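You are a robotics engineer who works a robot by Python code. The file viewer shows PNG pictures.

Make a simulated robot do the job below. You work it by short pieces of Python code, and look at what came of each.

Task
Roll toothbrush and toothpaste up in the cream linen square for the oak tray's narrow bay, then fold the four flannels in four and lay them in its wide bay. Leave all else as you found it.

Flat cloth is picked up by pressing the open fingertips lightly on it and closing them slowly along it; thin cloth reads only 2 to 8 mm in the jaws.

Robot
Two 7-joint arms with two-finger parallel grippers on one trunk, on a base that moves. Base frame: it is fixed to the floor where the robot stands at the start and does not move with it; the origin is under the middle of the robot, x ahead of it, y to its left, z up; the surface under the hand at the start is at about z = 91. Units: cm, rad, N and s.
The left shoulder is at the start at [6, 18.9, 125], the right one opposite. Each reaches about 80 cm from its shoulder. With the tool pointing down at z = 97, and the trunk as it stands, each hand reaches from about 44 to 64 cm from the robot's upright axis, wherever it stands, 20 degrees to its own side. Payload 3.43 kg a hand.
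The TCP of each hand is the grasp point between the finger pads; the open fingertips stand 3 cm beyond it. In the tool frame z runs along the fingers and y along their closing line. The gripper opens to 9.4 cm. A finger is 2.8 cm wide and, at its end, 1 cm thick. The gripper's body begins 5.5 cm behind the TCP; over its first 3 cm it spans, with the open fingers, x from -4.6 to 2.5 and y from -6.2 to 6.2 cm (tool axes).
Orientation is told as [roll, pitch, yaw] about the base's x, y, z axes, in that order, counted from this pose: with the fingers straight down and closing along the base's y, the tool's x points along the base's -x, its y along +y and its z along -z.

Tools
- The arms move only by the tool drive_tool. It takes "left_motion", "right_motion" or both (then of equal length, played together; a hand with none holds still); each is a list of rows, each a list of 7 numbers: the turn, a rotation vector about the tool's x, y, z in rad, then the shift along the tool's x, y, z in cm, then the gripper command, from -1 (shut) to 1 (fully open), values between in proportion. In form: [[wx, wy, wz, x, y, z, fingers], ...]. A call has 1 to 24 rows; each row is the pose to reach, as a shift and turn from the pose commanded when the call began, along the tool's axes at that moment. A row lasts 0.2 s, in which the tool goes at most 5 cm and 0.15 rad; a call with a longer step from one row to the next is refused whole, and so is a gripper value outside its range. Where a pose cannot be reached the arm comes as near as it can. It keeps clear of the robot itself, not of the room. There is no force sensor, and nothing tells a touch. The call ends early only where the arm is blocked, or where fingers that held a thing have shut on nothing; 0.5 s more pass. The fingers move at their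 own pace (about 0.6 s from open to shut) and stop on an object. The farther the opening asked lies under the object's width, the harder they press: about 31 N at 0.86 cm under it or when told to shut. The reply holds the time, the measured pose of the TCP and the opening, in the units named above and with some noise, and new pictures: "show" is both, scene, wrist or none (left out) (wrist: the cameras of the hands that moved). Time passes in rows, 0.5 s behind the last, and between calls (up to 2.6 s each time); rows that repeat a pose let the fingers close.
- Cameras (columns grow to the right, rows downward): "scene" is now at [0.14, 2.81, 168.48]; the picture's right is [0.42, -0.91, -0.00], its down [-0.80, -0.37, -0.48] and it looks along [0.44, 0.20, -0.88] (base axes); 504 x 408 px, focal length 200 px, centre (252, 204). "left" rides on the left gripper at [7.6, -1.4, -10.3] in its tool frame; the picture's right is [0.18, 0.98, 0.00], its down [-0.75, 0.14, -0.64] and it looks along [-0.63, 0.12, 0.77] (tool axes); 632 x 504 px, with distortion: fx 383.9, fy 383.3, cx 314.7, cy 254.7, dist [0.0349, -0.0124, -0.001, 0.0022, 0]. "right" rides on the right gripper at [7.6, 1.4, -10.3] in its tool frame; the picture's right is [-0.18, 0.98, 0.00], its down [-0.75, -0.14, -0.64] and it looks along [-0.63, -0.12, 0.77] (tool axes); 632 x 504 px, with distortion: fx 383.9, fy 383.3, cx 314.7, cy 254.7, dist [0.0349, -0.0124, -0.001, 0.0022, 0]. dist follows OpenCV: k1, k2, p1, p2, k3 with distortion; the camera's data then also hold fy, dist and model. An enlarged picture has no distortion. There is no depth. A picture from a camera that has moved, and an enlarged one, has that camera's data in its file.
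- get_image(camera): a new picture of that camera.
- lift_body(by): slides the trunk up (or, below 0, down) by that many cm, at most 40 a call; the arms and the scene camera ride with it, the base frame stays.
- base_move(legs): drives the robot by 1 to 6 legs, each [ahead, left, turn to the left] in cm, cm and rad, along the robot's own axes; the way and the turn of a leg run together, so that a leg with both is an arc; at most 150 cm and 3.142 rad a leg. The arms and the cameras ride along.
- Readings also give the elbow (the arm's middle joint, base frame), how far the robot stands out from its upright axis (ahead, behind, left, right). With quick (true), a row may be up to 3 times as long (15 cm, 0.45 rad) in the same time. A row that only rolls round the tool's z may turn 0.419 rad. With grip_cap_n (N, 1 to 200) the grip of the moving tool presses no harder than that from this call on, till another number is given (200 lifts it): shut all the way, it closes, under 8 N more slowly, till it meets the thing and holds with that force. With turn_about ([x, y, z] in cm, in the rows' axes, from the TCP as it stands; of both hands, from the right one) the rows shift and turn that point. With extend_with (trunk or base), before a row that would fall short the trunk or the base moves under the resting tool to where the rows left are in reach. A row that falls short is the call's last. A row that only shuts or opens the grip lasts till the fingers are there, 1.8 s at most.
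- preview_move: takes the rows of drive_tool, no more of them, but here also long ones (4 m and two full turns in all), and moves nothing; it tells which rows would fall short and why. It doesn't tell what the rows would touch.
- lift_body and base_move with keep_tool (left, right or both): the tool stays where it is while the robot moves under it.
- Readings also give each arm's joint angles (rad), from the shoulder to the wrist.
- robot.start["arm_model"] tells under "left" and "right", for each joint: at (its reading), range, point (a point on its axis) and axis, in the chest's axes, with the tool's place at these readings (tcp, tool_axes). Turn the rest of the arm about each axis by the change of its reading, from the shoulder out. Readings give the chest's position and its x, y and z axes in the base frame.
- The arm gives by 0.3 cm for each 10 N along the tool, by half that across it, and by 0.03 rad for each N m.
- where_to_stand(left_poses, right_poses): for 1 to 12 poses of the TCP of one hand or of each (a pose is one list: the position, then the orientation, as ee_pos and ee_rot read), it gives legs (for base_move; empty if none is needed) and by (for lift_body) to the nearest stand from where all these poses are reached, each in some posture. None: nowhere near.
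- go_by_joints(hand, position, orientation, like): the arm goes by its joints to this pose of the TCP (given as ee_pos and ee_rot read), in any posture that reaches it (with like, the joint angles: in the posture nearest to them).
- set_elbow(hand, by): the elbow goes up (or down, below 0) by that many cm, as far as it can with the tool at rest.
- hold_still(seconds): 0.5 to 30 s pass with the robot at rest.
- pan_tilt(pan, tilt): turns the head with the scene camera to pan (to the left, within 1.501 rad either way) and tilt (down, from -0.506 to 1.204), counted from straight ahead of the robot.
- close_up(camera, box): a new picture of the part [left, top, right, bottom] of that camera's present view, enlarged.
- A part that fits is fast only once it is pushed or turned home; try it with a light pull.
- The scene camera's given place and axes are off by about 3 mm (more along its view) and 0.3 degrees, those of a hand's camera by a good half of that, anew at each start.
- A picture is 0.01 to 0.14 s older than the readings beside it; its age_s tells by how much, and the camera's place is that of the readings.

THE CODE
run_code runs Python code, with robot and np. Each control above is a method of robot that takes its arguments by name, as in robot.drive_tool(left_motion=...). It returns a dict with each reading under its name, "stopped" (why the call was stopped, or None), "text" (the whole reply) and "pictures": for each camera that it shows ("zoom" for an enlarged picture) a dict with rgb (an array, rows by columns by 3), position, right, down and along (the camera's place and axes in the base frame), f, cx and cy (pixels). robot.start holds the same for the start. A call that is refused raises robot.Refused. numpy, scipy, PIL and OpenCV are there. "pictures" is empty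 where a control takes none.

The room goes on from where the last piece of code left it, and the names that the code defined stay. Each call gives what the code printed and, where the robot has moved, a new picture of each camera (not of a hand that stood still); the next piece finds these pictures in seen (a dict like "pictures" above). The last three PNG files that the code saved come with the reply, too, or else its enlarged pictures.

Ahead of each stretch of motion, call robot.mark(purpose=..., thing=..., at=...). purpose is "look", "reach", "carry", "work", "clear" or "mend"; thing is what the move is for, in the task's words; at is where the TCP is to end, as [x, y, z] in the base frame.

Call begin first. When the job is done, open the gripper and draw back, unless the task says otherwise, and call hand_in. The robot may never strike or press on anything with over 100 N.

Request:
begin()

```text
The code runs in /workdir/runs/start0.
time_s: 0.0
left_ee_pos: [39.39, 25.27, 106.78]
left_ee_rot: [0.002, -0.005, -0.004]
left_finger_gap: 9.41
left_joint angles: [0.188, 0.335, 0.375, 1.953, -0.002, 0.473, -0.19]
left_elbow: [23.9, 22.29, 149.77]
right_ee_pos: [33.82, -8.56, 112.21]
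right_ee_rot: [-0.004, 0.005, -0.002]
right_finger_gap: 9.41
right_joint angles: [-0.356, 0.138, 0.3, 2.131, -0.002, 0.578, 0.36]
right_elbow: [17.29, -14.71, 153.61]
trunk travel left (down, up): [-82.2, 16.8]
robot x, y, heading: [-0.16, 0.03, 0.002]
stands out: [44.0, 23.0, 31.0, 27.0]
chest position: [0.16, 0.07, 124.97]
chest axes: [[1.0, 0.0, -0.0012], [0.0, 1.0, -0.0005], [0.0012, 0.0005, 1.0]]
head pan, tilt: [0.431, 1.066]
at 0 s; pictures: scene, right, left
```

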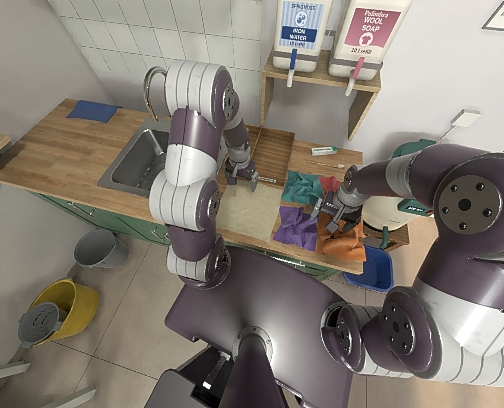

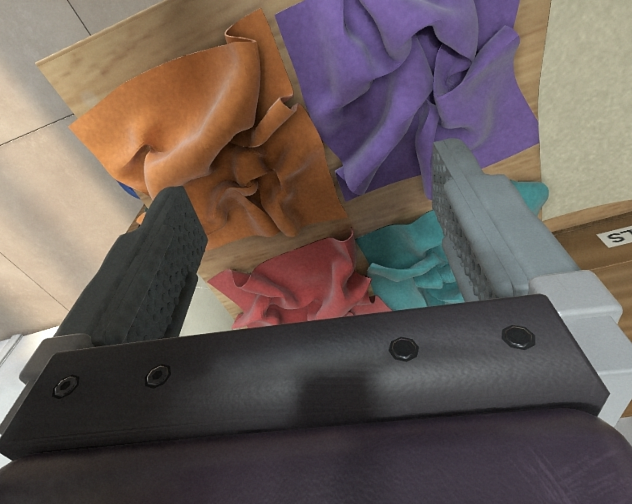

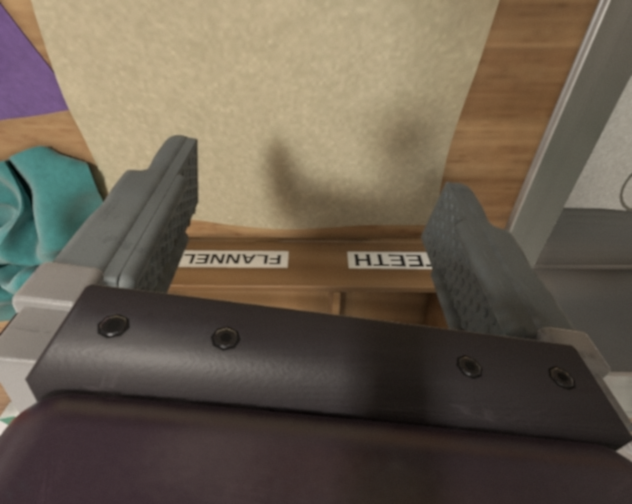

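```python
import json
for k,v in robot.start.items():
    if k not in ('pictures','text'): print(k, v)
p=robot.start['pictures']['scene']
print({k:v for k,v in p.items() if k!='rgb'})
from PIL import Image
z=robot.close_up(camera='scene', box=[200,110,380,280])
print(z['pictures']['zoom']['rgb'].shape,{k:v for k,v in z['pictures']['zoom'].items() if k!='rgb'})
Image.fromarray(z['pictures']['zoom']['rgb']).save('z0.png')
z=robot.close_up(camera='scene', box=[280,130,370,200])
Image.fromarray(z['pictures']['zoom']['rgb']).save('z1.png')
z=robot.close_up(camera='scene', box=[220,115,310,200])
Image.fromarray(z['pictures']['zoom']['rgb']).save('z2.png')
```

```text
stopped None
time_s 0.0
left_ee_pos [39.39, 25.27, 106.78]
left_ee_rot [0.002, -0.005, -0.004]
left_finger_gap 9.41
left_joint angles [0.188, 0.335, 0.375, 1.953, -0.002, 0.473, -0.19]
left_elbow [23.9, 22.29, 149.77]
right_ee_pos [33.82, -8.56, 112.21]
right_ee_rot [-0.004, 0.005, -0.002]
right_finger_gap 9.41
right_joint angles [-0.356, 0.138, 0.3, 2.131, -0.002, 0.578, 0.36]
right_elbow [17.29, -14.71, 153.61]
trunk travel left (down, up) [-82.2, 16.8]
robot x, y, heading [-0.16, 0.03, 0.002]
stands out [44.0, 23.0, 31.0, 27.0]
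chest position [0.16, 0.07, 124.97]
chest axes [[1.0, 0.0, -0.0012], [0.0, 1.0, -0.0005], [0.0012, 0.0005, 1.0]]
head pan, tilt [0.431, 1.066]
arm_model {'left': {'at': [0.18762, 0.33493, 0.37507, 1.95267, -0.00244, 0.47264, -0.18954], 'range': [[-2.25147, 2.25147], [-0.31416, 2.70526], [-0.45379, 1.65806], [0.03491, 2.56563], [-2.86234, 2.86234], [-2.00713, 0.95993], [-3.00197, 3.00197]], 'point': [[5.86, 18.83, -9.94], [5.85, 18.82, 0.06], [10.95, 19.79, 15.06], [23.69, 22.21, 24.85], [30.64, 23.53, 18.78], [38.99, 25.12, 2.47], [39.04, 25.14, -4.53]], 'axis': [[-0.0012, -0.0005, 1.0], [-0.1865, 0.9824, 0.0002], [-0.1865, 0.9824, 0.0002], [-0.1865, 0.9824, 0.0002], [-0.4539, -0.0864, 0.8869], [-0.1844, 0.9829, 0.0014], [-0.0073, -0.0028, 1.0]], 'slides': [False, False, False, False, False, False, False], 'tcp': [39.14, 25.17, -18.03], 'tool_axes': [[-1.0, 0.0042, -0.0073], [0.0042, 1.0, 0.0028], [0.0073, 0.0028, -1.0]]}, 'right': {'at': [-0.35605, 0.13788, 0.3002, 2.13087, -0.00192, 0.57805, 0.35936], 'range': [[-2.25147, 2.25147], [-0.31416, 2.70526], [-0.45379, 1.65806], [0.03491, 2.56563], [-2.86234, 2.86234], [-2.00713, 0.95993], [-3.00197, 3.00197]], 'point': [[5.86, -18.94, -9.96], [5.85, -18.94, 0.04], [7.87, -18.19, 15.77], [17.11, -14.75, 28.69], [24.24, -12.1, 23.3], [33.6, -8.62, 7.85], [33.58, -8.63, 0.85]], 'axis': [[0.0012, 0.0005, -1.0], [-0.3486, 0.9373, 0.0], [-0.3486, 0.9373, 0.0], [-0.3486, 0.9373, 0.0], [0.5088, 0.1893, -0.8398], [-0.3501, 0.9367, -0.001], [-0.0035, -0.0024, -1.0]], 'slides': [False, False, False, False, False, False, False], 'tcp': [33.53, -8.66, -12.65], 'tool_axes': [[-1.0, 0.0017, 0.0035], [0.0017, 1.0, -0.0024], [-0.0035, -0.0024, -1.0]]}}
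{'position': array([1.4000e-01, 2.8100e+00, 1.6848e+02]), 'right': array([ 4.179e-01, -9.085e-01, -1.000e-04]), 'down': array([-0.7963, -0.3663, -0.4814]), 'along': array([ 0.4373,  0.2013, -0.8765]), 'f': 200.0, 'cx': 252.0, 'cy': 204.0, 'age_s': 0.043}
(408, 504, 3) {'position': array([1.4000e-01, 2.8100e+00, 1.6848e+02]), 'right': array([ 4.179e-01, -9.085e-01, -1.000e-04]), 'down': array([-0.7963, -0.3663, -0.4814]), 'along': array([ 0.4373,  0.2013, -0.8765]), 'f': 480.1, 'cx': 160.8, 'cy': 225.6, 'age_s': 0.043}
at 0 s; pictures: z0.png, z1.png, z2.png
```

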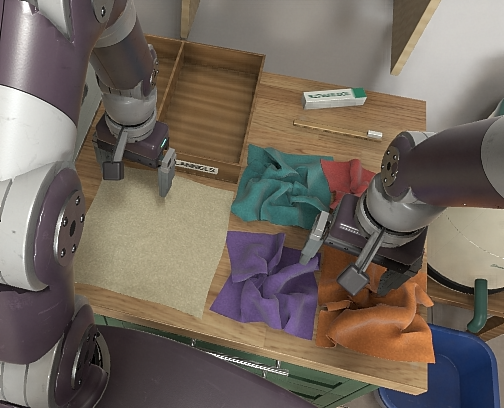

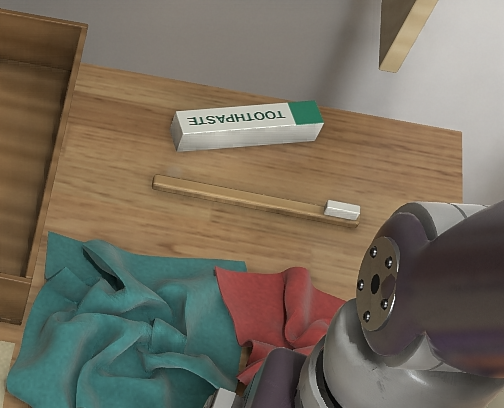

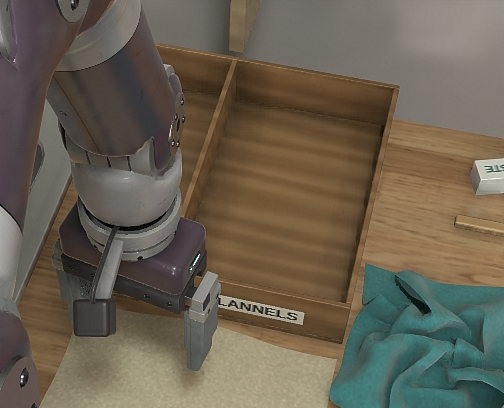

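```python
import cv2
from scipy.spatial.transform import Rotation as Rot
from PIL import ImageDraw
def proj(p,P):
    P=np.asarray(P,float); d=P-p['position']
    x=d@p['right'];y=d@p['down'];zz=d@p['along']
    x=x/zz;y=y/zz
    if p.get('dist') is not None:
        k1,k2,p1,p2,k3=p['dist']; r2=x*x+y*y; s=1+k1*r2+k2*r2*r2+k3*r2**3
        x,y=x*s+2*p1*x*y+p2*(r2+2*x*x), y*s+p1*(r2+2*y*y)+2*p2*x*y
    return np.stack([p['cx']+p['f']*x,p['cy']+p.get('fy',p['f'])*y],-1),zz
def ray(p,u,v):
    x=(u-p['cx'])/p['f'];y=(v-p['cy'])/p.get('fy',p['f'])
    if p.get('dist') is not None:
        r=cv2.undistortPoints(np.array([[[x,y]]],float),np.eye(3),np.array(p['dist'],float))[0,0];x,y=r
    return p['along']+x*p['right']+y*p['down']
def hit(p,u,v,z=91.0):
    d=ray(p,u,v); return p['position']+d*(z-p['position'][2])/d[2]
def tri(obs):
    A=np.zeros((3,3));b=np.zeros(3)
    for p,u,v in obs:
        d=ray(p,u,v);d/=np.linalg.norm(d);M=np.eye(3)-np.outer(d,d);A+=M;b+=M@p['position']
    X=np.linalg.solve(A,b)
    return X,[np.round(proj(p,X)[0]-[u,v],1) for p,u,v in obs]
def topdown(pics,xr,yr,z=91.0,s=12,name=None,grid=5):
    xs=np.arange(xr[1],xr[0],-1/s);ys=np.arange(yr[1],yr[0],-1/s)
    X,Y=np.meshgrid(xs,ys,indexing='ij');P=np.stack([X,Y,np.full_like(X,z)],-1)
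    out=np.zeros(X.shape+(3,),np.uint8)
    for p in pics:
        uv,zz=proj(p,P);h,w=p['rgb'].shape[:2]
        m=(uv[...,0]>=1)&(uv[...,0]<w-2)&(uv[...,1]>=1)&(uv[...,1]<h-2)&(zz>0)
        im=cv2.remap(p['rgb'],(uv[...,0]-0.5).astype(np.float32),(uv[...,1]-0.5).astype(np.float32),cv2.INTER_CUBIC)
        out[m]=im[m]
    raw=out.copy()
    im=Image.fromarray(out);d=ImageDraw.Draw(im,'RGBA')
    if grid:
      for x in range(int(np.ceil(xr[0]/grid)*grid),int(xr[1])+1,grid):
        r=(xr[1]-x)*s;d.line([(0,r),(im.width,r)],fill=(255,255,255,60));d.text((2,r-11),str(x),fill=(255,255,0,255))
      for y in range(int(np.ceil(yr[0]/grid)*grid),int(yr[1])+1,grid):
        c=(yr[1]-y)*s;d.line([(c,0),(c,im.height)],fill=(255,255,255,60));d.text((c+2,2),str(y),fill=(255,255,0,255))
    if name: im.save(name)
    return raw
def scenemap(xr,yr,z=91.0,s=12,name='map.png',tile=110,grid=5):
    p=robot.get_image(camera='scene')['pictures']['scene']
    C=np.array([[x,y,z] for x in xr for y in yr]);uv,_=proj(p,C)
    l,t=np.maximum(uv.min(0)-2,0);r,b=np.minimum(uv.max(0)+2,[504,408])
    pics=[p]
    w=tile;h=tile*408/504
    nx=max(1,int(np.ceil((r-l)/(w-4))));ny=max(1,int(np.ceil((b-t)/(h-4))))
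    for i in range(nx):
        for j in range(ny):
            x0=min(l+i*(w-4),504-w);y0=min(t+j*(h-4),408-h)
            pics.append(robot.close_up(camera='scene',box=[float(x0),float(y0),float(x0+w),float(y0+h)])['pictures']['zoom'])
    raw=topdown(pics,xr,yr,z,s,name,grid)
    return pics,raw
pics0,raw0=scenemap((20,90),(-40,60),s=11)
print(len(pics0))
print({k:v for k,v in robot.start['pictures']['left'].items() if k!='rgb'})
topdown([robot.start['pictures']['left']],(20,70),(-10,50),s=11,name='l.png')
topdown([robot.start['pictures']['right']],(20,70),(-40,20),s=11,name='r.png')
```

```text
10
{'position': array([ 31.78,  23.83, 117.  ]), 'right': array([-1.780e-01,  9.841e-01,  3.000e-04]), 'down': array([0.751 , 0.1356, 0.6462]), 'along': array([ 0.6358,  0.1154, -0.7631]), 'f': 383.9, 'cx': 314.7, 'cy': 254.7, 'fy': 383.3, 'dist': array([ 0.0349, -0.0124, -0.001 ,  0.0022,  0.    ]), 'model': 'radial', 'age_s': 0.032}
at 0 s; pictures: map.png, l.png, r.png
```

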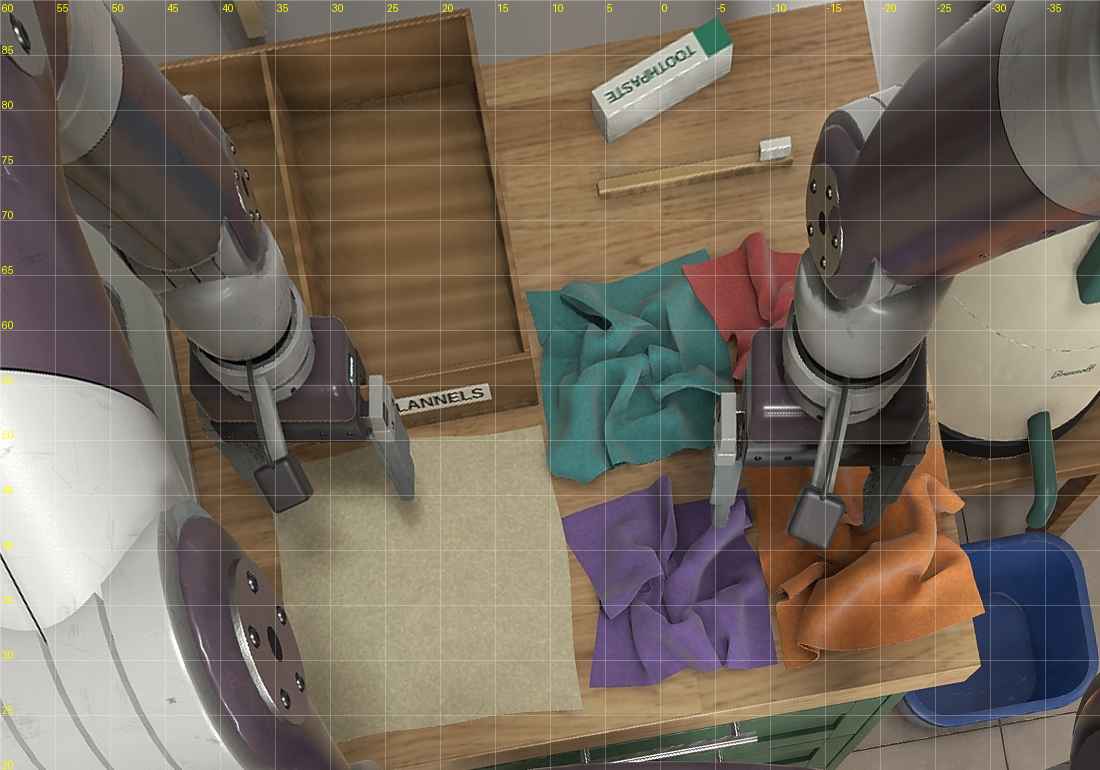

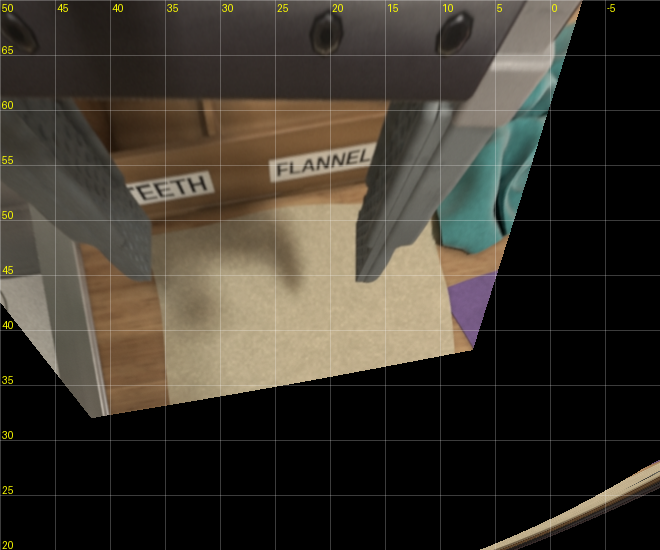

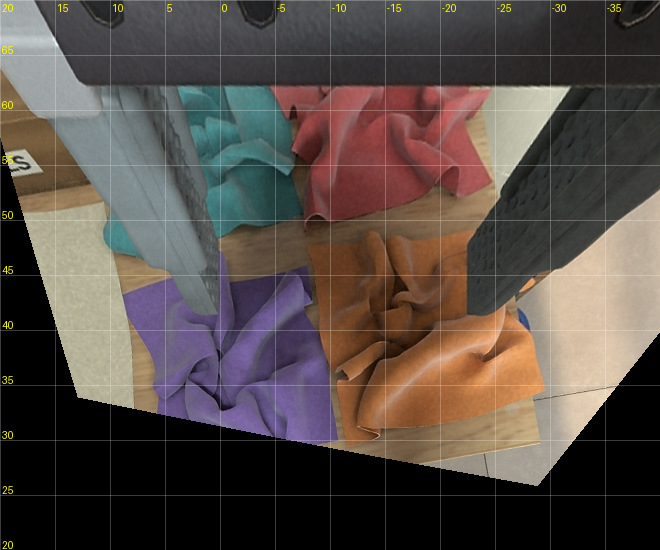

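```python
def zoom(cam,box,name=None):
    z=robot.close_up(camera=cam,box=[float(b) for b in box])['pictures']['zoom']
    if name: Image.fromarray(z['rgb']).save(name)
    return z
zs=zoom('scene',[240,20,400,150],'z0.png')
zt=zoom('scene',[190,170,310,267],'z1.png')
zu=zoom('scene',[290,190,410,287],'z2.png')
```

```text
at 0 s; pictures: z0.png, z1.png, z2.png
```

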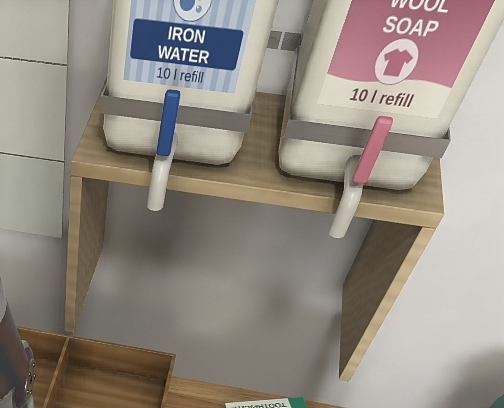

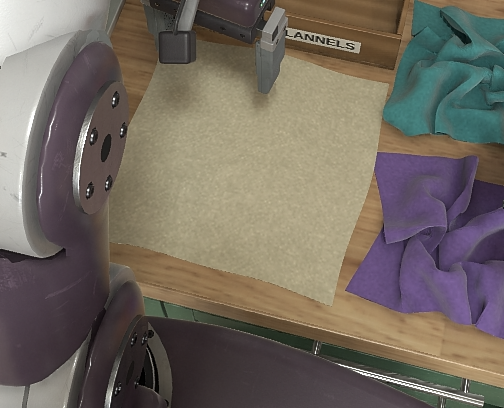

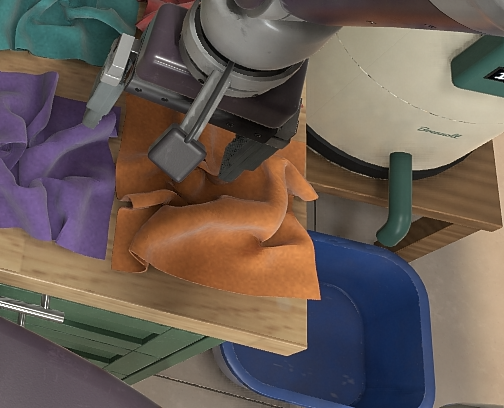

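```python
import time
S=robot.start['pictures']['scene'];Lc=robot.start['pictures']['left'];Rc=robot.start['pictures']['right']
# table height by triangulation
print(tri([(zu,320,299),(Rc,69,126)]))
print(tri([(zu,307,346),(Rc,37,62)]))
print(tri([(zu,111,269),(Rc,262,9)]))
print(tri([(zt,376,152),(Rc,540,152),(Lc,67,109)]))
print(hit(zt,332,305),hit(zt,388,84),hit(zt,110,242))
print('front edge',hit(zu,307,346),hit(zu,0,268),hit(zt,110,272),hit(zt,500,368))
p=S
for uv in [(0,183),(364,262),(66,98),(362,153)]: print(hit(S,*uv))
```

```text
(array([ 34.50468414, -29.50954374,  90.83955915]), [array([ 0.2, -0.2]), array([ 0.1, -0.3])])
(array([ 29.76354507, -29.11767572,  90.748411  ]), [array([-0.8,  0.4]), array([-0.3,  0.9])])
(array([ 29.64736395, -11.65579954,  89.61579901]), [array([0., 0.]), array([ 0.1, -0. ])])
(array([43.78664927,  9.18244026, 90.70374302]), [array([ 2.6, -5.6]), array([-0.1, -5.2]), array([ 0.5, -3.3])])
[25.67741874  7.07032762 91.        ] [51.33442857 11.00189839 91.        ] [22.45546369 29.44701411 91.        ]
front edge [ 29.72474513 -29.07029254  91.        ] [24.92658339 -2.03906554 91.        ] [19.73376814 27.89890928 91.        ] [26.59817809 -9.19872689 91.        ]
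[ -0.38938557 132.70264316  91.        ]
[ 33.71925169 -28.73267603  91.        ]
[ 58.8415463  157.49737676  91.        ]
[ 89.58466849 -18.25792454  91.        ]
at 0 s; pictures: none, as the robot has not moved
```

```python
TH=0.177;ZT=90.8
Uv=np.array([np.cos(TH),np.sin(TH),0]);Vv=np.array([-np.sin(TH),np.cos(TH),0])
def toC(P): P=np.asarray(P,float);return np.array([P@Uv,P@Vv,P[2]])
def toB(c): return c[0]*Uv+c[1]*Vv+np.array([0,0,c[2]])
def hitplane(p,u,v,n,d0):
    d=ray(p,u,v);return p['position']+d*(d0-p['position']@n)/(d@n)
np.set_printoptions(precision=2,suppress=True,linewidth=160)
print('back edge',toC(hit(S,362,153,ZT)))
for uv in [(102,250),(343,285),(102,92)]:
    print('wall',toC(hitplane(zs,*uv,Uv,85.3)))
zb=toC(hitplane(zs,343,285,Uv,85.3))[2]
print('bottom front',toC(hit(zs,342,380,zb)),toC(hit(zs,72,335,zb)))
uf=toC(hit(zs,342,380,zb))[0]
for uv in [(442,213),(72,163),(442,226),(72,177)]:
    print('shelf front',toC(hitplane(zs,*uv,Uv,uf)))
for du in (0,3,6):
  print('taps',du,[toC(hitplane(zs,*uv,Uv,uf-du)) for uv in [(155,208),(337,236),(172,92),(385,118)]])
ztray=zoom('scene',[220,115,310,200],'z2.png')
print('tray front right bottom',toC(hit(ztray,343,343,ZT)))
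c=toC(hit(ztray,343,343,ZT))
print('tray front right top',toC(hitplane(ztray,352,304,Uv,c[0])))
h=toC(hitplane(ztray,352,304,Uv,c[0]))[2]
for uv in [(399,87),(235,60),(160,46),(187,215)]: print(toC(hit(ztray,*uv,h)))
print('floor',toC(hit(ztray,381,126,ZT+.8)),toC(hit(ztray,234,100,ZT+.8)))
for uv in [(337,291),(440,293),(509,250)]: print('L',toC(hit(Lc,*uv,h)))
print(toC(hit(Lc,300,241,ZT)))
```

```text
back edge [ 85.19 -33.84  90.8 ]
wall [ 85.3   15.29 111.78]
wall [ 85.3 -18.4 112.3]
wall [ 85.3   17.04 131.27]
bottom front [ 66.82 -18.74 112.3 ] [ 66.28  15.33 112.3 ]
shelf front [ 66.82 -19.29 133.2 ]
shelf front [ 66.82  16.44 132.91]
shelf front [ 66.82 -19.92 132.04]
shelf front [ 66.82  16.38 131.55]
taps 0 [array([ 66.82,   7.41, 129.68]), array([ 66.82, -11.11, 129.62]), array([ 66.82,   7.58, 140.09]), array([ 66.82, -10.85, 140.17])]
taps 3 [array([ 63.82,   7.2 , 131.44]), array([ 63.82, -10.48, 131.38]), array([ 63.82,   7.36, 141.37]), array([ 63.82, -10.23, 141.45])]
taps 6 [array([ 60.82,   6.99, 133.2 ]), array([ 60.82,  -9.85, 133.14]), array([ 60.82,   7.14, 142.66]), array([ 60.82,  -9.61, 142.74])]
tray front right bottom [54.68  1.42 90.8 ]
tray front right top [54.68  1.49 97.14]
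[83.62  1.54 97.14]
[83.28 19.19 97.14]
[83.37 27.56 97.14]
[61.09 18.72 97.14]
floor [83.51  2.46 91.6 ] [83.36 19.09 91.6 ]
L [55.8  19.55 97.14]
L [55.98 27.13 97.14]
L [51.87 30.8  97.14]
[56.11 16.64 90.8 ]
at 0 s; pictures: z2.png
```

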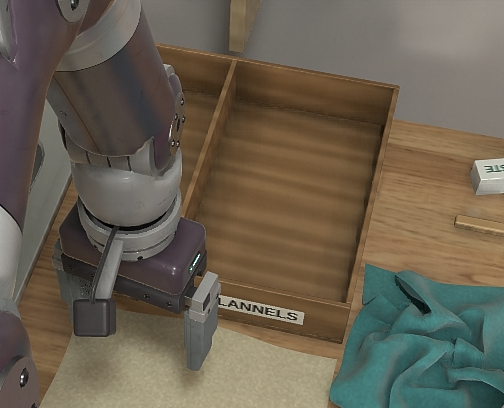

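```python
AM=robot.start['arm_model']
def fk(hand,q):
    m=AM[hand];R=np.eye(3);t=np.zeros(3);pts=[];axs=[]
    for i in range(7):
        a=np.array(m['axis'][i]);a=a/np.linalg.norm(a);p=np.array(m['point'][i])
        pts.append(R@p+t);axs.append(R@a)
        Ri=Rot.from_rotvec(a*(q[i]-m['at'][i])).as_matrix()
        t=R@(p-Ri@p)+t;R=R@Ri
    T=np.array(m['tool_axes']).T
    return R@np.array(m['tcp'])+t,R@T,np.array(pts),np.array(axs)
R0=np.diag([-1.,1,-1])
def rpy2R(r): return Rot.from_euler('xyz',r).as_matrix()@R0
def R2rpy(R): return Rot.from_matrix(R@R0.T).as_euler('xyz')
from scipy.optimize import least_squares
def ik(hand,P,R,q0=None,margin=0.03):
    m=AM[hand];rg=np.array(m['range']);lo=rg[:,0]+margin;hi=rg[:,1]-margin
    q0=np.clip(np.array(m['at'] if q0 is None else q0),lo+1e-4,hi-1e-4)
    def f(q):
        p,r,_,_=fk(hand,q)
        return np.r_[p-P,20*Rot.from_matrix(r@R.T).as_rotvec(),0.03*(q-q0)]
    s=least_squares(f,q0,bounds=(lo,hi),max_nfev=60)
    return s.x,np.linalg.norm(s.fun[:6])
print(fk('left',AM['left']['at'])[1])
for ch in (115,125,133,141):
  for tz in (94,120):
    row=[]
    for d in range(10,75,5):
        q,e=ik('left',np.array([5.86+d,18.8,tz-ch]),R0)
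        row.append(f"{d}:{'ok' if e<0.1 else '--'}")
    print(ch,tz,' '.join(row))
def topC(pics,ur,vr,z=None,s=12,name=None,grid=5):
    z=ZT if z is None else z
    M=np.array([Uv,Vv,[0,0,1]])
    pp=[]
    for p in pics:
        q=dict(p)
        for k in ('position','right','down','along'): q[k]=M@p[k]
        pp.append(q)
    return topdown(pp,ur,vr,z,s,name,grid)
topC(pics0,(20,90),(-42,42),s=13,name='map.png');
```

```text
[[-1.    0.    0.01]
 [ 0.    1.    0.  ]
 [-0.01  0.   -1.  ]]
115 94 10:-- 15:ok 20:ok 25:ok 30:ok 35:ok 40:ok 45:ok 50:ok 55:-- 60:-- 65:-- 70:--
115 120 10:-- 15:-- 20:-- 25:-- 30:-- 35:-- 40:-- 45:-- 50:-- 55:-- 60:-- 65:-- 70:--
125 94 10:ok 15:ok 20:ok 25:ok 30:ok 35:ok 40:ok 45:ok 50:ok 55:ok 60:-- 65:-- 70:--
125 120 10:-- 15:-- 20:ok 25:ok 30:ok 35:ok 40:-- 45:-- 50:-- 55:-- 60:-- 65:-- 70:--
133 94 10:ok 15:ok 20:ok 25:ok 30:ok 35:ok 40:ok 45:ok 50:ok 55:ok 60:-- 65:-- 70:--
133 120 10:-- 15:-- 20:ok 25:ok 30:ok 35:ok 40:ok 45:ok 50:-- 55:-- 60:-- 65:-- 70:--
141 94 10:ok 15:ok 20:ok 25:ok 30:ok 35:ok 40:ok 45:ok 50:ok 55:-- 60:-- 65:-- 70:--
141 120 10:-- 15:ok 20:ok 25:ok 30:ok 35:ok 40:ok 45:ok 50:ok 55:-- 60:-- 65:-- 70:--
at 0 s; pictures: map.png
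```

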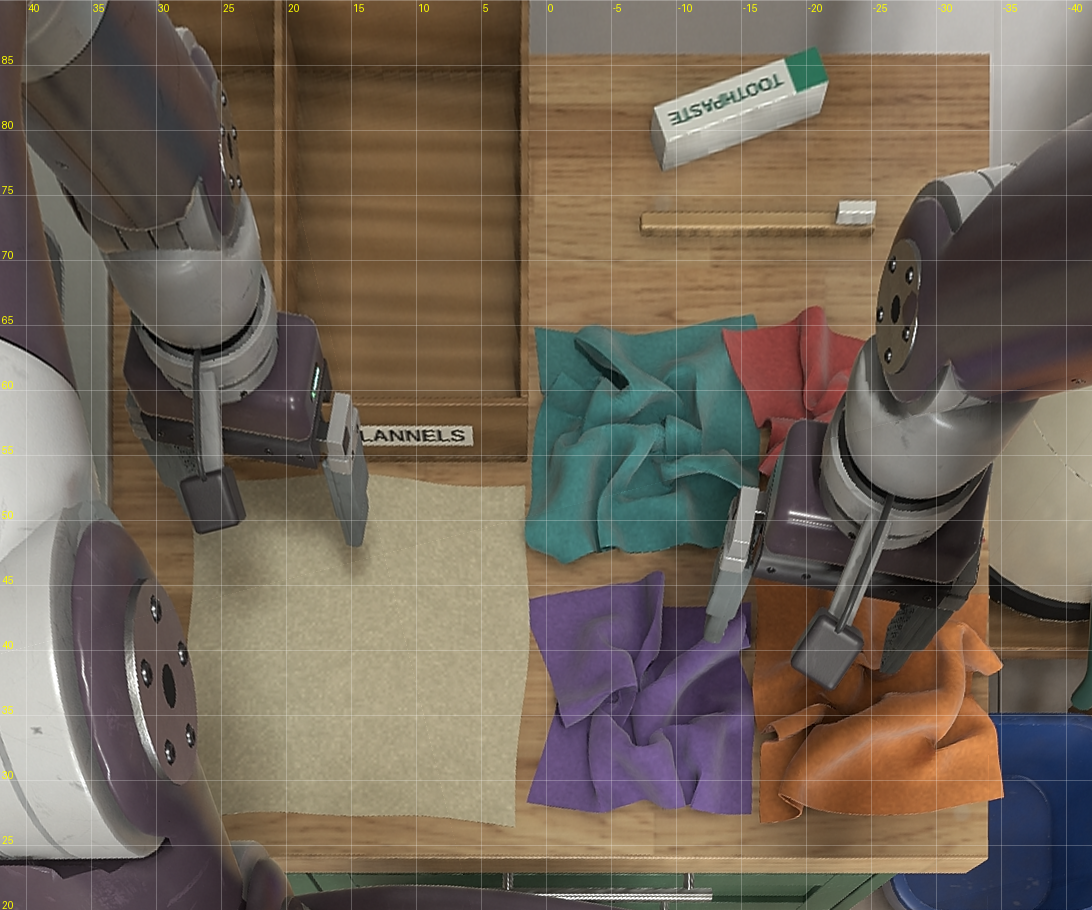

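```python
def Rc_(yaw=0,pitch=0,roll=0):
    # orientation in counter frame: first yaw the hand about vertical, then pitch (+: fingers point forward) / roll (+: fingers point left)
    return Rot.from_euler('z',TH).as_matrix()@Rot.from_rotvec([roll,-pitch,0]).as_matrix()@Rot.from_euler('z',yaw).as_matrix()@R0
def pose(c,R): return [float(x) for x in np.r_[toB(c),R2rpy(R)]]
def wts(**k):
    r=robot.where_to_stand(**k);print(r['text'])
for uu in (62,68,74,80):
    print(uu);wts(right_poses=[pose([uu,-15,94],Rc_(np.pi/2))])
for uu in (27,40,52):
    print(uu);wts(left_poses=[pose([uu,25,94],Rc_(0))],right_poses=[pose([uu,3,94],Rc_(0))])
```

```text
62
legs: [[0.0, 0.0, 1.571]]
by: 0.0
68
legs: [[7.5, -30.0, 0.0], [0.0, 0.0, 1.571]]
by: -10.0
74
legs: None
by: None
80
legs: None
by: None
27
legs: []
by: 0.0
40
legs: []
by: 0.0
52
legs: [[0.0, 7.5, 0.0], [0.0, 0.0, 0.262]]
by: 0.0
at 0 s; pictures: scene
```

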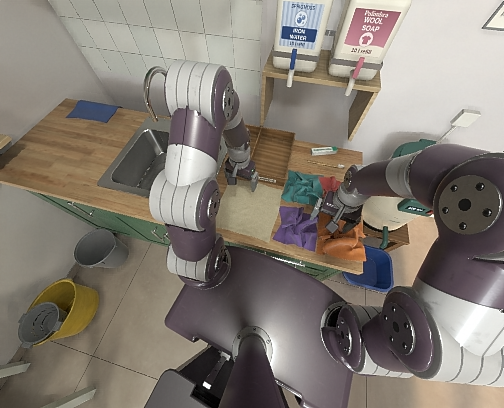

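```python
z1=zoom('scene',[300,135,360,184],'z1.png')
def Rg(yaw,tilt_close=0,tilt_side=0):
    # yaw in the counter frame; then turn about the tool's own x (in the closing plane) and y
    return Rc_(yaw)@Rot.from_rotvec([tilt_close,0,0]).as_matrix()@Rot.from_rotvec([0,tilt_side,0]).as_matrix()
for yaw in (-np.pi/2+0.34,):
  for tc in (0,0.15,0.26):
    for ts in (0,0.35,0.7):
        R=Rg(yaw,-tc,-ts)
        print(tc,ts,'z',toC(R[:,2]),'x',toC(R[:,0]),end=' ')
        r=robot.where_to_stand(right_poses=[pose([79.5,-11.5,94],R)]);print(r['text'].replace('\n',' '))
r=robot.get_image(camera='scene');print(r.keys())
```

```text
0 0 z [ 0.  0. -1.] x [-0.33  0.94  0.  ] legs: None by: None
0 0.35 z [ 0.11 -0.32 -0.94] x [-0.31  0.89 -0.34] legs: None by: None
0 0.7 z [ 0.21 -0.61 -0.76] x [-0.26  0.72 -0.64] legs: None by: None
0.15 0 z [ 0.14  0.05 -0.99] x [-0.33  0.94  0.  ] legs: None by: None
0.15 0.35 z [ 0.25 -0.28 -0.93] x [-0.26  0.9  -0.34] legs: None by: None
0.15 0.7 z [ 0.32 -0.57 -0.76] x [-0.16  0.75 -0.64] legs: [[0.0, 0.0, 1.571]] by: -10.0
0.26 0 z [ 0.24  0.09 -0.97] x [-0.33  0.94  0.  ] legs: None by: None
0.26 0.35 z [ 0.34 -0.24 -0.91] x [-0.23  0.91 -0.33] legs: [[0.0, 0.0, 1.571]] by: -10.0
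0.26 0.7 z [ 0.4  -0.54 -0.74] x [-0.1   0.78 -0.62] legs: [[0.0, 0.0, 1.571]] by: -10.0
dict_keys(['stopped', 'text', 'taken', 'pictures'])
at 0 s; pictures: scene, z1.png
```

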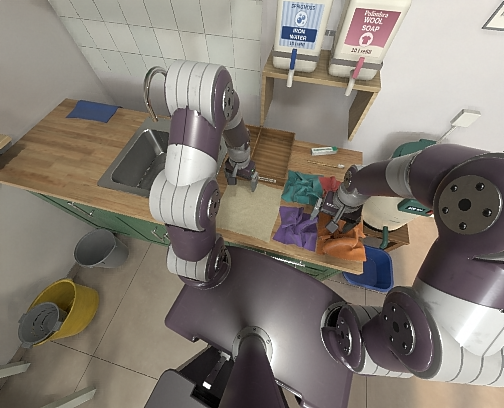

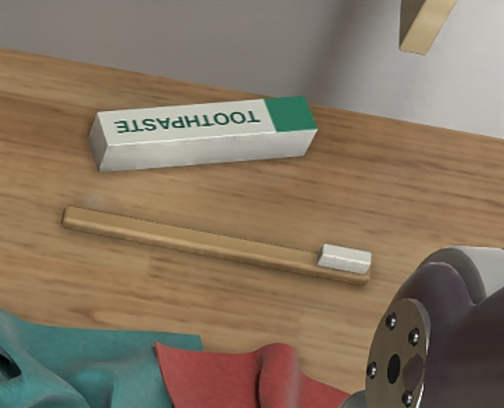

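```python
import re,ast
def stand(**k):
    r=robot.where_to_stand(**k)
    legs=r.get('legs');by=r.get('by')
    if legs is None: return None
    x=np.array([-0.16,0.03]);h=0.002
    for a,l,t in legs:
        x=x+np.array([a*np.cos(h)-l*np.sin(h),a*np.sin(h)+l*np.cos(h)]);h+=t
    c=toC([x[0],x[1],0]);return round(c[0],1),round(c[1],1),round(h-TH,2),by
t0=time.time()
res=[]
for vv in (-20,0,20):
  for uu in (52,56,60,64):
    s=stand(right_poses=[pose([uu,vv,95],Rc_(0))]);s2=stand(left_poses=[pose([uu,vv,95],Rc_(0))]);print(uu,vv,s,s2)
print(time.time()-t0)
```

```text
52 -20 (np.float64(-0.2), np.float64(0.1), 0.09, 0.0) (np.float64(-4.1), np.float64(-22.1), -0.44, 0.0)
56 -20 (np.float64(-0.2), np.float64(0.1), 0.09, -10.0) (np.float64(-4.1), np.float64(-22.1), -0.44, -10.0)
60 -20 (np.float64(-0.2), np.float64(0.1), 1.4, 0.0) (np.float64(-1.5), np.float64(-7.3), -1.22, 0.0)
64 -20 (np.float64(-1.5), np.float64(-7.3), 1.4, -10.0) (np.float64(-1.5), np.float64(-7.3), -1.22, -10.0)
52 0 (np.float64(1.2), np.float64(7.4), 0.09, 0.0) (np.float64(-0.2), np.float64(0.1), -0.17, 0.0)
56 0 (np.float64(1.2), np.float64(7.4), 0.09, -10.0) (np.float64(-1.5), np.float64(-7.3), -0.17, -10.0)
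60 0 (np.float64(-6.2), np.float64(8.7), 0.87, -10.0) (np.float64(-1.5), np.float64(-7.3), -1.22, 0.0)
64 0 (np.float64(-0.2), np.float64(0.1), 1.4, 0.0) (np.float64(-1.5), np.float64(-7.3), -1.22, 0.0)
52 20 (np.float64(-3.6), np.float64(23.5), 0.35, 0.0) (np.float64(-0.2), np.float64(0.1), -0.17, 0.0)
56 20 (np.float64(-2.3), np.float64(30.9), 0.35, 0.0) (np.float64(-0.2), np.float64(0.1), -0.17, 0.0)
60 20 (np.float64(-0.2), np.float64(0.1), 1.4, 0.0) (np.float64(-0.2), np.float64(0.1), -0.17, -10.0)
64 20 (np.float64(-0.2), np.float64(0.1), 1.4, -10.0) (np.float64(-3.6), np.float64(23.5), -1.22, -10.0)
6.443439483642578
at 0 s; pictures: scene
```

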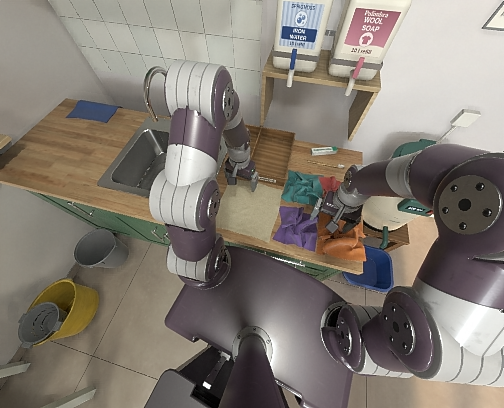

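```python
for n,uv,z in [('grey bucket',(118,240),25),('grey bucket b',(128,260),0),('yellow',(88,290),25),('yellow b',(98,305),0),('tub',(340,285),14),('tub2',(388,291),14),('stool',(95,390),45),('stand',(410,243),60)]:
    print(n,toC(hit(S,*uv,z)))
print('paste',[toC(hit(z1,*uv,ZT)) for uv in [(100,171),(305,155)]])
for h in (2.0,2.3,2.6): print(h,[toC(hit(z1,*uv,ZT+h)) for uv in [(108,146),(318,128),(309,96),(98,112)]])
print('brush',[toC(hit(z1,*uv,ZT)) for uv in [(64,228),(367,286)]],[toC(hit(z1,*uv,ZT+.8)) for uv in [(64,220),(68,206),(368,278)]])
def rob2(c,st,ch):
    # counter point -> chest frame for stand st=(u,v,heading in counter frame)
    Rz=Rot.from_euler('z',st[2]).as_matrix();return Rz.T@(np.array(c,float)-[st[0],st[1],ch])
def ikC(hand,c,R,st,ch,q0=None):
    Rz=Rot.from_euler('z',st[2]).as_matrix();Rt=Rot.from_euler('z',st[2]+TH).as_matrix()
    q,e=ik(hand,rob2(c,st,ch),Rt.T@R,q0)
    pts=fk(hand,q)[2]@Rz.T+[st[0],st[1],ch]
    return q,e,pts
for st in [(1,-6,np.pi/2),(2,-6,np.pi/2)]:
  for ch in (113,116,120):
    for c,R in [([79.6,-11.5,94.4],Rg(-np.pi/2+.34,-.17,-.3)),([72.4,-13.5,94],Rg(-np.pi/2,0,-.2)),([72.4,-13.5,101],Rg(-np.pi/2,0,-.2)),([43,14,94],Rg(-np.pi/2,0,-.2))]:
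        q,e,pts=ikC('right',c,R,st,ch,[1.5,.8,.3,1,0,-.5,1.5]);print(st[0],ch,c,round(e,2),q,'elbow',pts[3],'wrist',pts[5])
```

```text
grey bucket [ 22.2  111.49  25.  ]
grey bucket b [ 12.71 112.63   0.  ]
yellow [-13.28 111.34  25.  ]
yellow b [-22.86 116.38   0.  ]
tub [ 34.22 -54.06  14.  ]
tub2 [ 38.73 -87.28  14.  ]
stool [-47.9   65.78  45.  ]
stand [ 56.42 -73.99  60.  ]
paste [array([76.94, -8.97, 90.8 ]), array([ 81.43, -21.07,  90.8 ])]
2.0 [array([77.09, -8.91, 92.8 ]), array([ 81.76, -21.1 ,  92.8 ]), array([ 84.31, -20.43,  92.8 ]), array([79.71, -8.01, 92.8 ])]
2.3 [array([76.79, -8.86, 93.1 ]), array([ 81.44, -21.01,  93.1 ]), array([ 83.98, -20.34,  93.1 ]), array([79.4 , -7.97, 93.1 ])]
2.6 [array([76.49, -8.82, 93.4 ]), array([ 81.12, -20.92,  93.4 ]), array([ 83.64, -20.25,  93.4 ]), array([79.09, -7.93, 93.4 ])]
brush [array([71.87, -7.38, 90.8 ]), array([ 71.95, -25.16,  90.8 ])] [array([71.76, -7.2 , 91.6 ]), array([72.9, -7.3, 91.6]), array([ 71.84, -24.91,  91.6 ])]
1 113 [79.6, -11.5, 94.4] 0.0 [ 1.69  1.04  0.14  0.91 -0.28  0.79  1.3 ] elbow [ 49.39  -3.81 124.01] wrist [ 74.45  -6.9  113.7 ]
1 113 [72.4, -13.5, 94] 0.12 [ 1.75  1.13 -0.21  1.27 -0.25  0.93  1.54] elbow [ 48.51  -5.23 126.85] wrist [ 72.24  -9.42 114.07]
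1 113 [72.4, -13.5, 101] 1.65 [ 1.75  0.95 -0.22  1.37 -0.24  0.93  1.52] elbow [ 45.74  -4.82 131.62] wrist [ 70.29  -9.24 120.59]
1 113 [43, 14, 94] 0.0 [ 0.9   0.38  0.23  2.22  2.78 -0.46 -0.57] elbow [ 33.96  10.9  138.8 ] wrist [ 43.    18.08 114.09]
1 116 [79.6, -11.5, 94.4] 0.0 [ 1.69  1.09  0.15  0.9  -0.29  0.74  1.32] elbow [ 49.93  -3.87 125.27] wrist [ 74.45  -6.9  113.7 ]
1 116 [72.4, -13.5, 94] 0.0 [ 1.75  1.    0.19  1.01 -0.25  0.92  1.55] elbow [ 48.89  -5.28 127.29] wrist [ 72.39  -9.43 114.09]
1 116 [72.4, -13.5, 101] 0.94 [ 1.75  1.03 -0.22  1.34 -0.24  0.93  1.53] elbow [ 46.99  -5.01 132.69] wrist [ 71.18  -9.32 120.85]
1 116 [43, 14, 94] 0.0 [ 0.9   0.53  0.16  2.26  2.68 -0.36 -0.45] elbow [ 36.16  12.64 139.93] wrist [ 43.    18.08 114.09]
1 120 [79.6, -11.5, 94.4] 0.0 [ 1.69  1.17  0.16  0.86 -0.31  0.69  1.35] elbow [ 50.6   -3.96 126.6 ] wrist [ 74.45  -6.9  113.7 ]
1 120 [72.4, -13.5, 94] 0.0 [ 1.75  1.08  0.2   0.98 -0.26  0.86  1.57] elbow [ 49.71  -5.43 128.69] wrist [ 72.39  -9.43 114.09]
1 120 [72.4, -13.5, 101] 0.12 [ 1.75  1.13 -0.21  1.27 -0.25  0.93  1.54] elbow [ 48.51  -5.23 133.85] wrist [ 72.24  -9.42 121.07]
1 120 [43, 14, 94] 0.0 [ 0.9   0.73  0.05  2.3   2.45 -0.25 -0.21] elbow [ 38.88  14.79 140.85] wrist [ 42.99  18.08 114.09]
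2 113 [79.6, -11.5, 94.4] 0.0 [ 1.7   0.98  0.17  0.97 -0.29  0.75  1.32] elbow [ 49.86  -3.81 125.08] wrist [ 74.45  -6.9  113.7 ]
2 113 [72.4, -13.5, 94] 0.0 [ 1.75  0.91  0.17  1.1  -0.25  0.93  1.54] elbow [ 48.75  -5.18 127.01] wrist [ 72.39  -9.43 114.09]
2 113 [72.4, -13.5, 101] 1.3 [ 1.75  0.93 -0.22  1.41 -0.24  0.93  1.52] elbow [ 46.38  -4.83 132.11] wrist [ 70.74  -9.28 120.7 ]
2 113 [43, 14, 94] 0.0 [ 0.88  0.38  0.22  2.26  2.77 -0.44 -0.54] elbow [ 34.51  11.03 139.03] wrist [ 43.    18.08 114.09]
2 116 [79.6, -11.5, 94.4] 0.0 [ 1.7   1.03  0.19  0.96 -0.3   0.7   1.34] elbow [ 50.47  -3.88 126.34] wrist [ 74.45  -6.9  113.7 ]
2 116 [72.4, -13.5, 94] 0.0 [ 1.75  0.95  0.22  1.07 -0.26  0.88  1.55] elbow [ 49.42  -5.3  128.19] wrist [ 72.39  -9.43 114.09]
2 116 [72.4, -13.5, 101] 0.57 [ 1.75  1.01 -0.22  1.37 -0.25  0.93  1.53] elbow [ 47.68  -5.02 133.19] wrist [ 71.65  -9.37 120.94]
2 116 [43, 14, 94] 0.0 [ 0.88  0.53  0.14  2.3   2.66 -0.34 -0.41] elbow [ 36.76  12.89 140.13] wrist [ 43.    18.08 114.09]
2 120 [79.6, -11.5, 94.4] 0.0 [ 1.7   1.12  0.2   0.92 -0.33  0.64  1.37] elbow [ 51.22  -3.98 127.69] wrist [ 74.45  -6.9  113.7 ]
2 120 [72.4, -13.5, 94] 0.0 [ 1.75  1.04  0.23  1.04 -0.27  0.82  1.58] elbow [ 50.32  -5.46 129.61] wrist [ 72.39  -9.43 114.09]
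2 120 [72.4, -13.5, 101] 0.0 [ 1.75  0.91  0.17  1.1  -0.25  0.93  1.54] elbow [ 48.75  -5.18 134.01] wrist [ 72.39  -9.43 121.09]
2 120 [43, 14, 94] 0.0 [ 0.88  0.73  0.03  2.34  2.39 -0.23 -0.13] elbow [ 39.5   15.15 140.98] wrist [ 42.99  18.08 114.09]
at 0 s; pictures: none, as the robot has not moved
```

```python
from scipy.spatial.transform import Slerp
BOXES={'shelf':([66.3,-20.2,131],[86,17,175]),'brR':([66.3,-20.2,111.5],[86,-18.2,132]),'brL':([66,15,111.3],[86,17.2,132]),
 'tapR':([59.5,-12,130.5],[67,-8.3,146]),'tapL':([59.5,5.5,130.5],[67,9,146]),'wall':([85.7,-80,0],[95,100,250]),'tray':([54.7,1.3,90],[84,28.3,97.2])}
def bdist(p,b):
    return np.linalg.norm(np.maximum(0,np.maximum(np.array(b[0])-p,p-np.array(b[1]))))
MC=np.array([Uv,Vv,[0,0,1.]])
def clear(hand,c,R,pts,gap=9.4,skip=()):
    RC=MC@R;sp=[]
    for t in np.linspace(0,1,9): sp.append((pts[3]*(1-t)+pts[5]*t,7-1.5*t,'fore'))
    for t in (12,16): sp.append((np.array(c)-RC[:,2]*t,5,'wrist'))
    for x in (-4.6,2.5):
        for y in (-6.2,0,6.2):
            for z in (-5.5,-10): sp.append((np.array(c)+RC@[x,y,z],0,'body'))
    sp.append((np.array(c)+RC@[8.2,-1.4 if hand=='left' else 1.4,-11],2.8,'cam'))
    out=sorted([(round(bdist(p,b)-r,1),n,k) for p,r,n in sp for k,b in BOXES.items() if k not in skip])
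    res=[];sn=set()
    for o in out:
        if o[2] not in sn: sn.add(o[2]);res.append((float(o[0]),o[1],o[2]))
    return res[:3]
st=(2.5,-6,np.pi/2)
RP=Rg(-np.pi/2+.355,-.17,-.3);RB=Rg(-np.pi/2,0,-.2)
for ch in (120,125):
    for c,R in [([79.5,-11.8,94.4],RP),([78.5,-11.5,98],RP),([70,-10,100],RP),([60,-8,101],RP),([72.4,-13.5,94],RB),([71,-13,97],RB),([64,-11,100],RB),([56,-8,101],RB)]:
        q,e,pts=ikC('right',c,R,st,ch,[1.5,.8,.3,1,0,.5,1.5]);print(ch,c,round(e,2),q,'elbow',pts[3],clear('right',c,R,pts))
def simlegs(legs,u,v,h):
    out=[]
    for a,l,t in legs:
        for i in range(20):
            hh=h+t/40;u+=(a*np.cos(hh)-l*np.sin(hh))/20;v+=(a*np.sin(hh)+l*np.cos(hh))/20;h+=t/20
            out.append((u,v,h,u+22*(abs(np.cos(h))+abs(np.sin(h)))))
    return np.array(out)
legs=[[-7,0,0.35],[-4.6,-4.4,1.22],[-1,-9.3,0.176]]
o=simlegs(legs,-.15,.06,-.175);print(o[4::5])
```

```text
120 [79.5, -11.8, 94.4] 0.0 [ 1.71  1.05  0.3   0.9  -0.32  0.63  1.34] elbow [ 51.23  -4.18 127.95] [(0.6, 'body', 'wall'), (0.8, 'fore', 'tapR'), (3.2, 'cam', 'tray')]
120 [78.5, -11.5, 98] 0.0 [ 1.7   0.93  0.32  0.99 -0.32  0.64  1.34] elbow [ 50.06  -3.93 131.28] [(-0.9, 'fore', 'tapR'), (1.6, 'body', 'wall'), (1.9, 'fore', 'shelf')]
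120 [70, -10, 100] 0.0 [ 1.69  0.53  0.56  1.36 -0.46  0.44  1.51] elbow [ 45.04  -3.07 137.96] [(-0.1, 'fore', 'tapR'), (3.7, 'fore', 'shelf'), (4.7, 'fore', 'tapL')]
120 [60, -8, 101] 0.0 [ 1.67  0.08  0.91  1.6  -0.66  0.33  1.75] elbow [ 37.88  -1.81 141.64] [(5.6, 'fore', 'tapR'), (7.4, 'fore', 'tapL'), (9.2, 'cam', 'tray')]
120 [72.4, -13.5, 94] 0.0 [ 1.75  0.98  0.33  1.   -0.27  0.82  1.58] elbow [ 50.38  -5.43 129.68] [(-0.4, 'fore', 'tapR'), (3.1, 'wrist', 'brR'), (4.1, 'fore', 'shelf')]
120 [71, -13, 97] 0.0 [ 1.75  0.85  0.36  1.1  -0.27  0.81  1.58] elbow [ 49.05  -5.06 132.82] [(-1.9, 'fore', 'tapR'), (2.5, 'fore', 'shelf'), (3.1, 'wrist', 'brR')]
120 [64, -11, 100] 0.0 [ 1.73  0.53  0.5   1.44 -0.32  0.67  1.67] elbow [ 44.57  -3.85 138.99] [(-1.0, 'fore', 'tapR'), (3.6, 'fore', 'shelf'), (4.7, 'body', 'brR')]
120 [56, -8, 101] 0.0 [ 1.68  0.25  0.62  1.75 -0.4   0.53  1.81] elbow [ 39.72  -2.17 142.91] [(3.9, 'fore', 'tapR'), (6.5, 'fore', 'tapL'), (8.6, 'fore', 'shelf')]
125 [79.5, -11.8, 94.4] 0.0 [ 1.71  1.18  0.29  0.82 -0.35  0.58  1.37] elbow [ 52.    -4.28 129.14] [(-0.2, 'fore', 'tapR'), (0.6, 'body', 'wall'), (3.2, 'cam', 'tray')]
125 [78.5, -11.5, 98] 0.0 [ 1.7   1.03  0.34  0.93 -0.35  0.57  1.38] elbow [ 51.08  -4.06 132.87] [(-1.8, 'fore', 'tapR'), (1.0, 'fore', 'shelf'), (1.6, 'body', 'wall')]
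125 [70, -10, 100] 0.0 [ 1.69  0.61  0.67  1.26 -0.54  0.38  1.6 ] elbow [ 46.51  -3.25 139.43] [(-0.7, 'fore', 'tapR'), (3.2, 'fore', 'shelf'), (4.4, 'fore', 'tapL')]
125 [60, -8, 101] 0.0 [ 1.67  0.08  1.19  1.37 -0.74  0.29  1.83] elbow [ 38.79  -1.9  142.34] [(5.3, 'fore', 'tapR'), (7.2, 'fore', 'tapL'), (9.2, 'cam', 'tray')]
125 [72.4, -13.5, 94] 0.0 [ 1.75  1.1   0.33  0.93 -0.29  0.76  1.6 ] elbow [ 51.31  -5.6  130.97] [(-1.6, 'fore', 'tapR'), (3.1, 'fore', 'shelf'), (3.1, 'wrist', 'brR')]
125 [71, -13, 97] 0.0 [ 1.75  0.96  0.38  1.05 -0.3   0.74  1.61] elbow [ 50.24  -5.27 134.41] [(-3.0, 'fore', 'tapR'), (1.5, 'fore', 'shelf'), (3.1, 'wrist', 'brR')]
125 [64, -11, 100] 0.0 [ 1.73  0.62  0.56  1.38 -0.37  0.58  1.72] elbow [ 46.41  -4.15 140.75] [(-1.9, 'fore', 'tapR'), (3.0, 'fore', 'shelf'), (4.7, 'body', 'brR')]
125 [56, -8, 101] 0.0 [ 1.68  0.32  0.77  1.64 -0.49  0.44  1.9 ] elbow [ 41.98  -2.42 144.44] [(3.3, 'fore', 'tapR'), (6.1, 'fore', 'tapL'), (8.3, 'fore', 'shelf')]
[[-1.88  0.29 -0.09 21.95]
 [-3.63  0.37 -0.   18.37]
 [-5.38  0.29  0.09 18.46]
 [-7.11  0.06  0.17 18.38]
 [-7.85 -1.35  0.48 21.83]
 [-8.12 -2.91  0.78 22.99]
 [-7.92 -4.48  1.09 21.76]
 [-7.25 -5.92  1.39 18.26]
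 [-4.99 -6.52  1.44 19.71]
 [-2.71 -7.02  1.48 21.14]
 [-0.4  -7.43  1.53 22.54]
 [ 1.92 -7.73  1.57 23.92]]
at 0 s; pictures: none, as the robot has not moved
```

```python
legs=[[-7,0,0.35],[0.8,1.6,1.22],[0.8,-10.0,0.176]]
o=simlegs(legs,-.15,.06,-.175);print(o[9::10])
st=tuple(o[-1,:3])
RB=Rg(-np.pi/2,0,-.3)
for ch in (117,):
    for c,R in [([79.5,-11.8,94.4],RP),([78.5,-11.5,98],RP),([70,-10,100],RP),([60,-8,101],RP),([72.4,-13.5,94],RB),([71,-13,97],RB),([64,-11,100],RB),([56,-8,101],RB),([43,14,96],RB)]:
        q,e,pts=ikC('right',c,R,st,ch,[1.5,.8,.1,1,0,.5,1.5]);print(ch,c,round(e,2),q,'elbow',pts[3],clear('right',c,R,pts))
state={}
def upd(r):
    state.update({k:v for k,v in r.items() if k not in('pictures','text')})
    return r
upd(robot.start)
def meas(h): return np.array(state[h+'_ee_pos']),rpy2R(state[h+'_ee_rot'])
def report(r=None):
    x,y,hd=state['robot x, y, heading']
    s=f"t={state['time_s']} stop={state.get('stopped')} base={toC([x,y,0])[:2]},{hd-TH:.3f} chest z={state['chest position'][2]}"
    for h in('left','right'):
        P,R=meas(h);s+=f"\n {h}: {toC(P)} z{MC@R[:,2]} x{MC@R[:,0]} gap {state[h+'_finger_gap']} q{np.array(state[h+'_joint angles'])} el{toC(state[h+'_elbow'])}"
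    print(s)
robot.mark(purpose='reach',thing='toothpaste',at=[float(x) for x in toB([79.5,-11.8,94.4])])
r=upd(robot.base_move(legs=legs));print(r['text']);report()
```

```text
[[-3.63  0.37 -0.   18.37]
 [-7.11  0.06  0.17 18.38]
 [-7.13  0.94  0.78 23.98]
 [-7.65  1.65  1.39 17.86]
 [-2.64  1.39  1.48 21.21]
 [ 2.37  1.57  1.57 24.38]]
117 [79.5, -11.8, 94.4] 0.0 [ 1.84  1.12  0.12  0.91 -0.23  0.69  1.13] elbow [ 50.67  -0.73 125.69] [(0.6, 'body', 'wall'), (3.2, 'cam', 'tray'), (3.6, 'fore', 'tapR')]
117 [78.5, -11.5, 98] 0.0 [ 1.84  1.    0.14  0.99 -0.23  0.7   1.12] elbow [ 49.53  -0.4  128.98] [(1.6, 'body', 'wall'), (1.7, 'fore', 'tapR'), (3.0, 'fore', 'shelf')]
117 [70, -10, 100] 0.0 [ 1.86  0.62  0.32  1.44 -0.32  0.47  1.21] elbow [ 44.46   0.54 136.47] [(1.3, 'fore', 'tapR'), (3.5, 'fore', 'tapL'), (4.0, 'fore', 'shelf')]
117 [60, -8, 101] 0.0 [ 1.89  0.27  0.51  1.8  -0.5   0.28  1.39] elbow [ 38.2    1.91 141.27] [(5.9, 'fore', 'tapR'), (6.8, 'fore', 'tapL'), (9.2, 'cam', 'tray')]
117 [72.4, -13.5, 94] 0.0 [ 1.85  1.03  0.18  1.02 -0.38  0.86  1.53] elbow [ 49.85  -0.89 127.47] [(2.9, 'fore', 'tapR'), (3.3, 'cam', 'tray'), (4.2, 'fore', 'tapL')]
117 [71, -13, 97] 0.0 [ 1.85  0.91  0.21  1.12 -0.39  0.86  1.54] elbow [ 48.53  -0.46 130.62] [(1.4, 'fore', 'tapR'), (3.3, 'fore', 'tapL'), (3.6, 'fore', 'shelf')]
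117 [64, -11, 100] 0.0 [ 1.85  0.58  0.34  1.47 -0.45  0.71  1.63] elbow [ 43.91   0.86 137.1 ] [(1.6, 'fore', 'tapR'), (3.4, 'fore', 'tapL'), (4.3, 'fore', 'shelf')]
117 [56, -8, 101] 0.0 [ 1.84  0.29  0.48  1.79 -0.55  0.57  1.77] elbow [ 38.8    2.68 141.25] [(5.2, 'fore', 'tapL'), (5.9, 'fore', 'tapR'), (9.0, 'fore', 'shelf')]
117 [43, 14, 96] 0.0 [ 1.04  0.01  0.85  2.01 -0.57  0.5   2.63] elbow [ 33.75  14.63 140.67] [(6.4, 'body', 'tray'), (16.5, 'fore', 'tapL'), (17.5, 'body', 'brL')]
time_s: 5.9
left_ee_pos: [-28.44, 36.95, 106.77]
left_ee_rot: [0.002, -0.004, 1.714]
left_finger_gap: 9.41
left_joint angles: [0.188, 0.335, 0.374, 1.951, -0.002, 0.475, -0.19]
left_elbow: [-23.21, 22.0, 149.8]
right_ee_pos: [5.85, 36.4, 112.23]
right_ee_rot: [-0.003, 0.007, 1.717]
right_finger_gap: 9.41
right_joint angles: [-0.356, 0.138, 0.298, 2.129, -0.002, 0.581, 0.36]
right_elbow: [14.4, 21.0, 153.6]
trunk travel left (down, up): [-82.2, 16.8]
robot x, y, heading: [2.56, 1.52, 1.72]
stands out: [44.0, 26.0, 31.0, 27.0]
chest position: [2.28, 1.84, 124.98]
chest axes: [[-0.1475, 0.9891, -0.0014], [-0.9891, -0.1475, -0.0006], [-0.0008, 0.0013, 1.0]]
head pan, tilt: [0.431, 1.066]
t=5.9 stop=None base=[2.79 1.05],1.543 chest z=124.98
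 left: [-21.49  41.38 106.77] z[-0.  0. -1.] x[-0.03 -1.   -0.  ] gap 9.41 q[ 0.19  0.34  0.37  1.95 -0.    0.47 -0.19] el[-18.97  25.74 149.8 ]
 right: [ 12.17  34.8  112.23] z[ 0.   -0.01 -1.  ] x[-0.03 -1.    0.01] gap 9.41 q[-0.36  0.14  0.3   2.13 -0.    0.58  0.36] el[ 17.87  18.14 153.6 ]
at 6 s; pictures: scene, right, left
```

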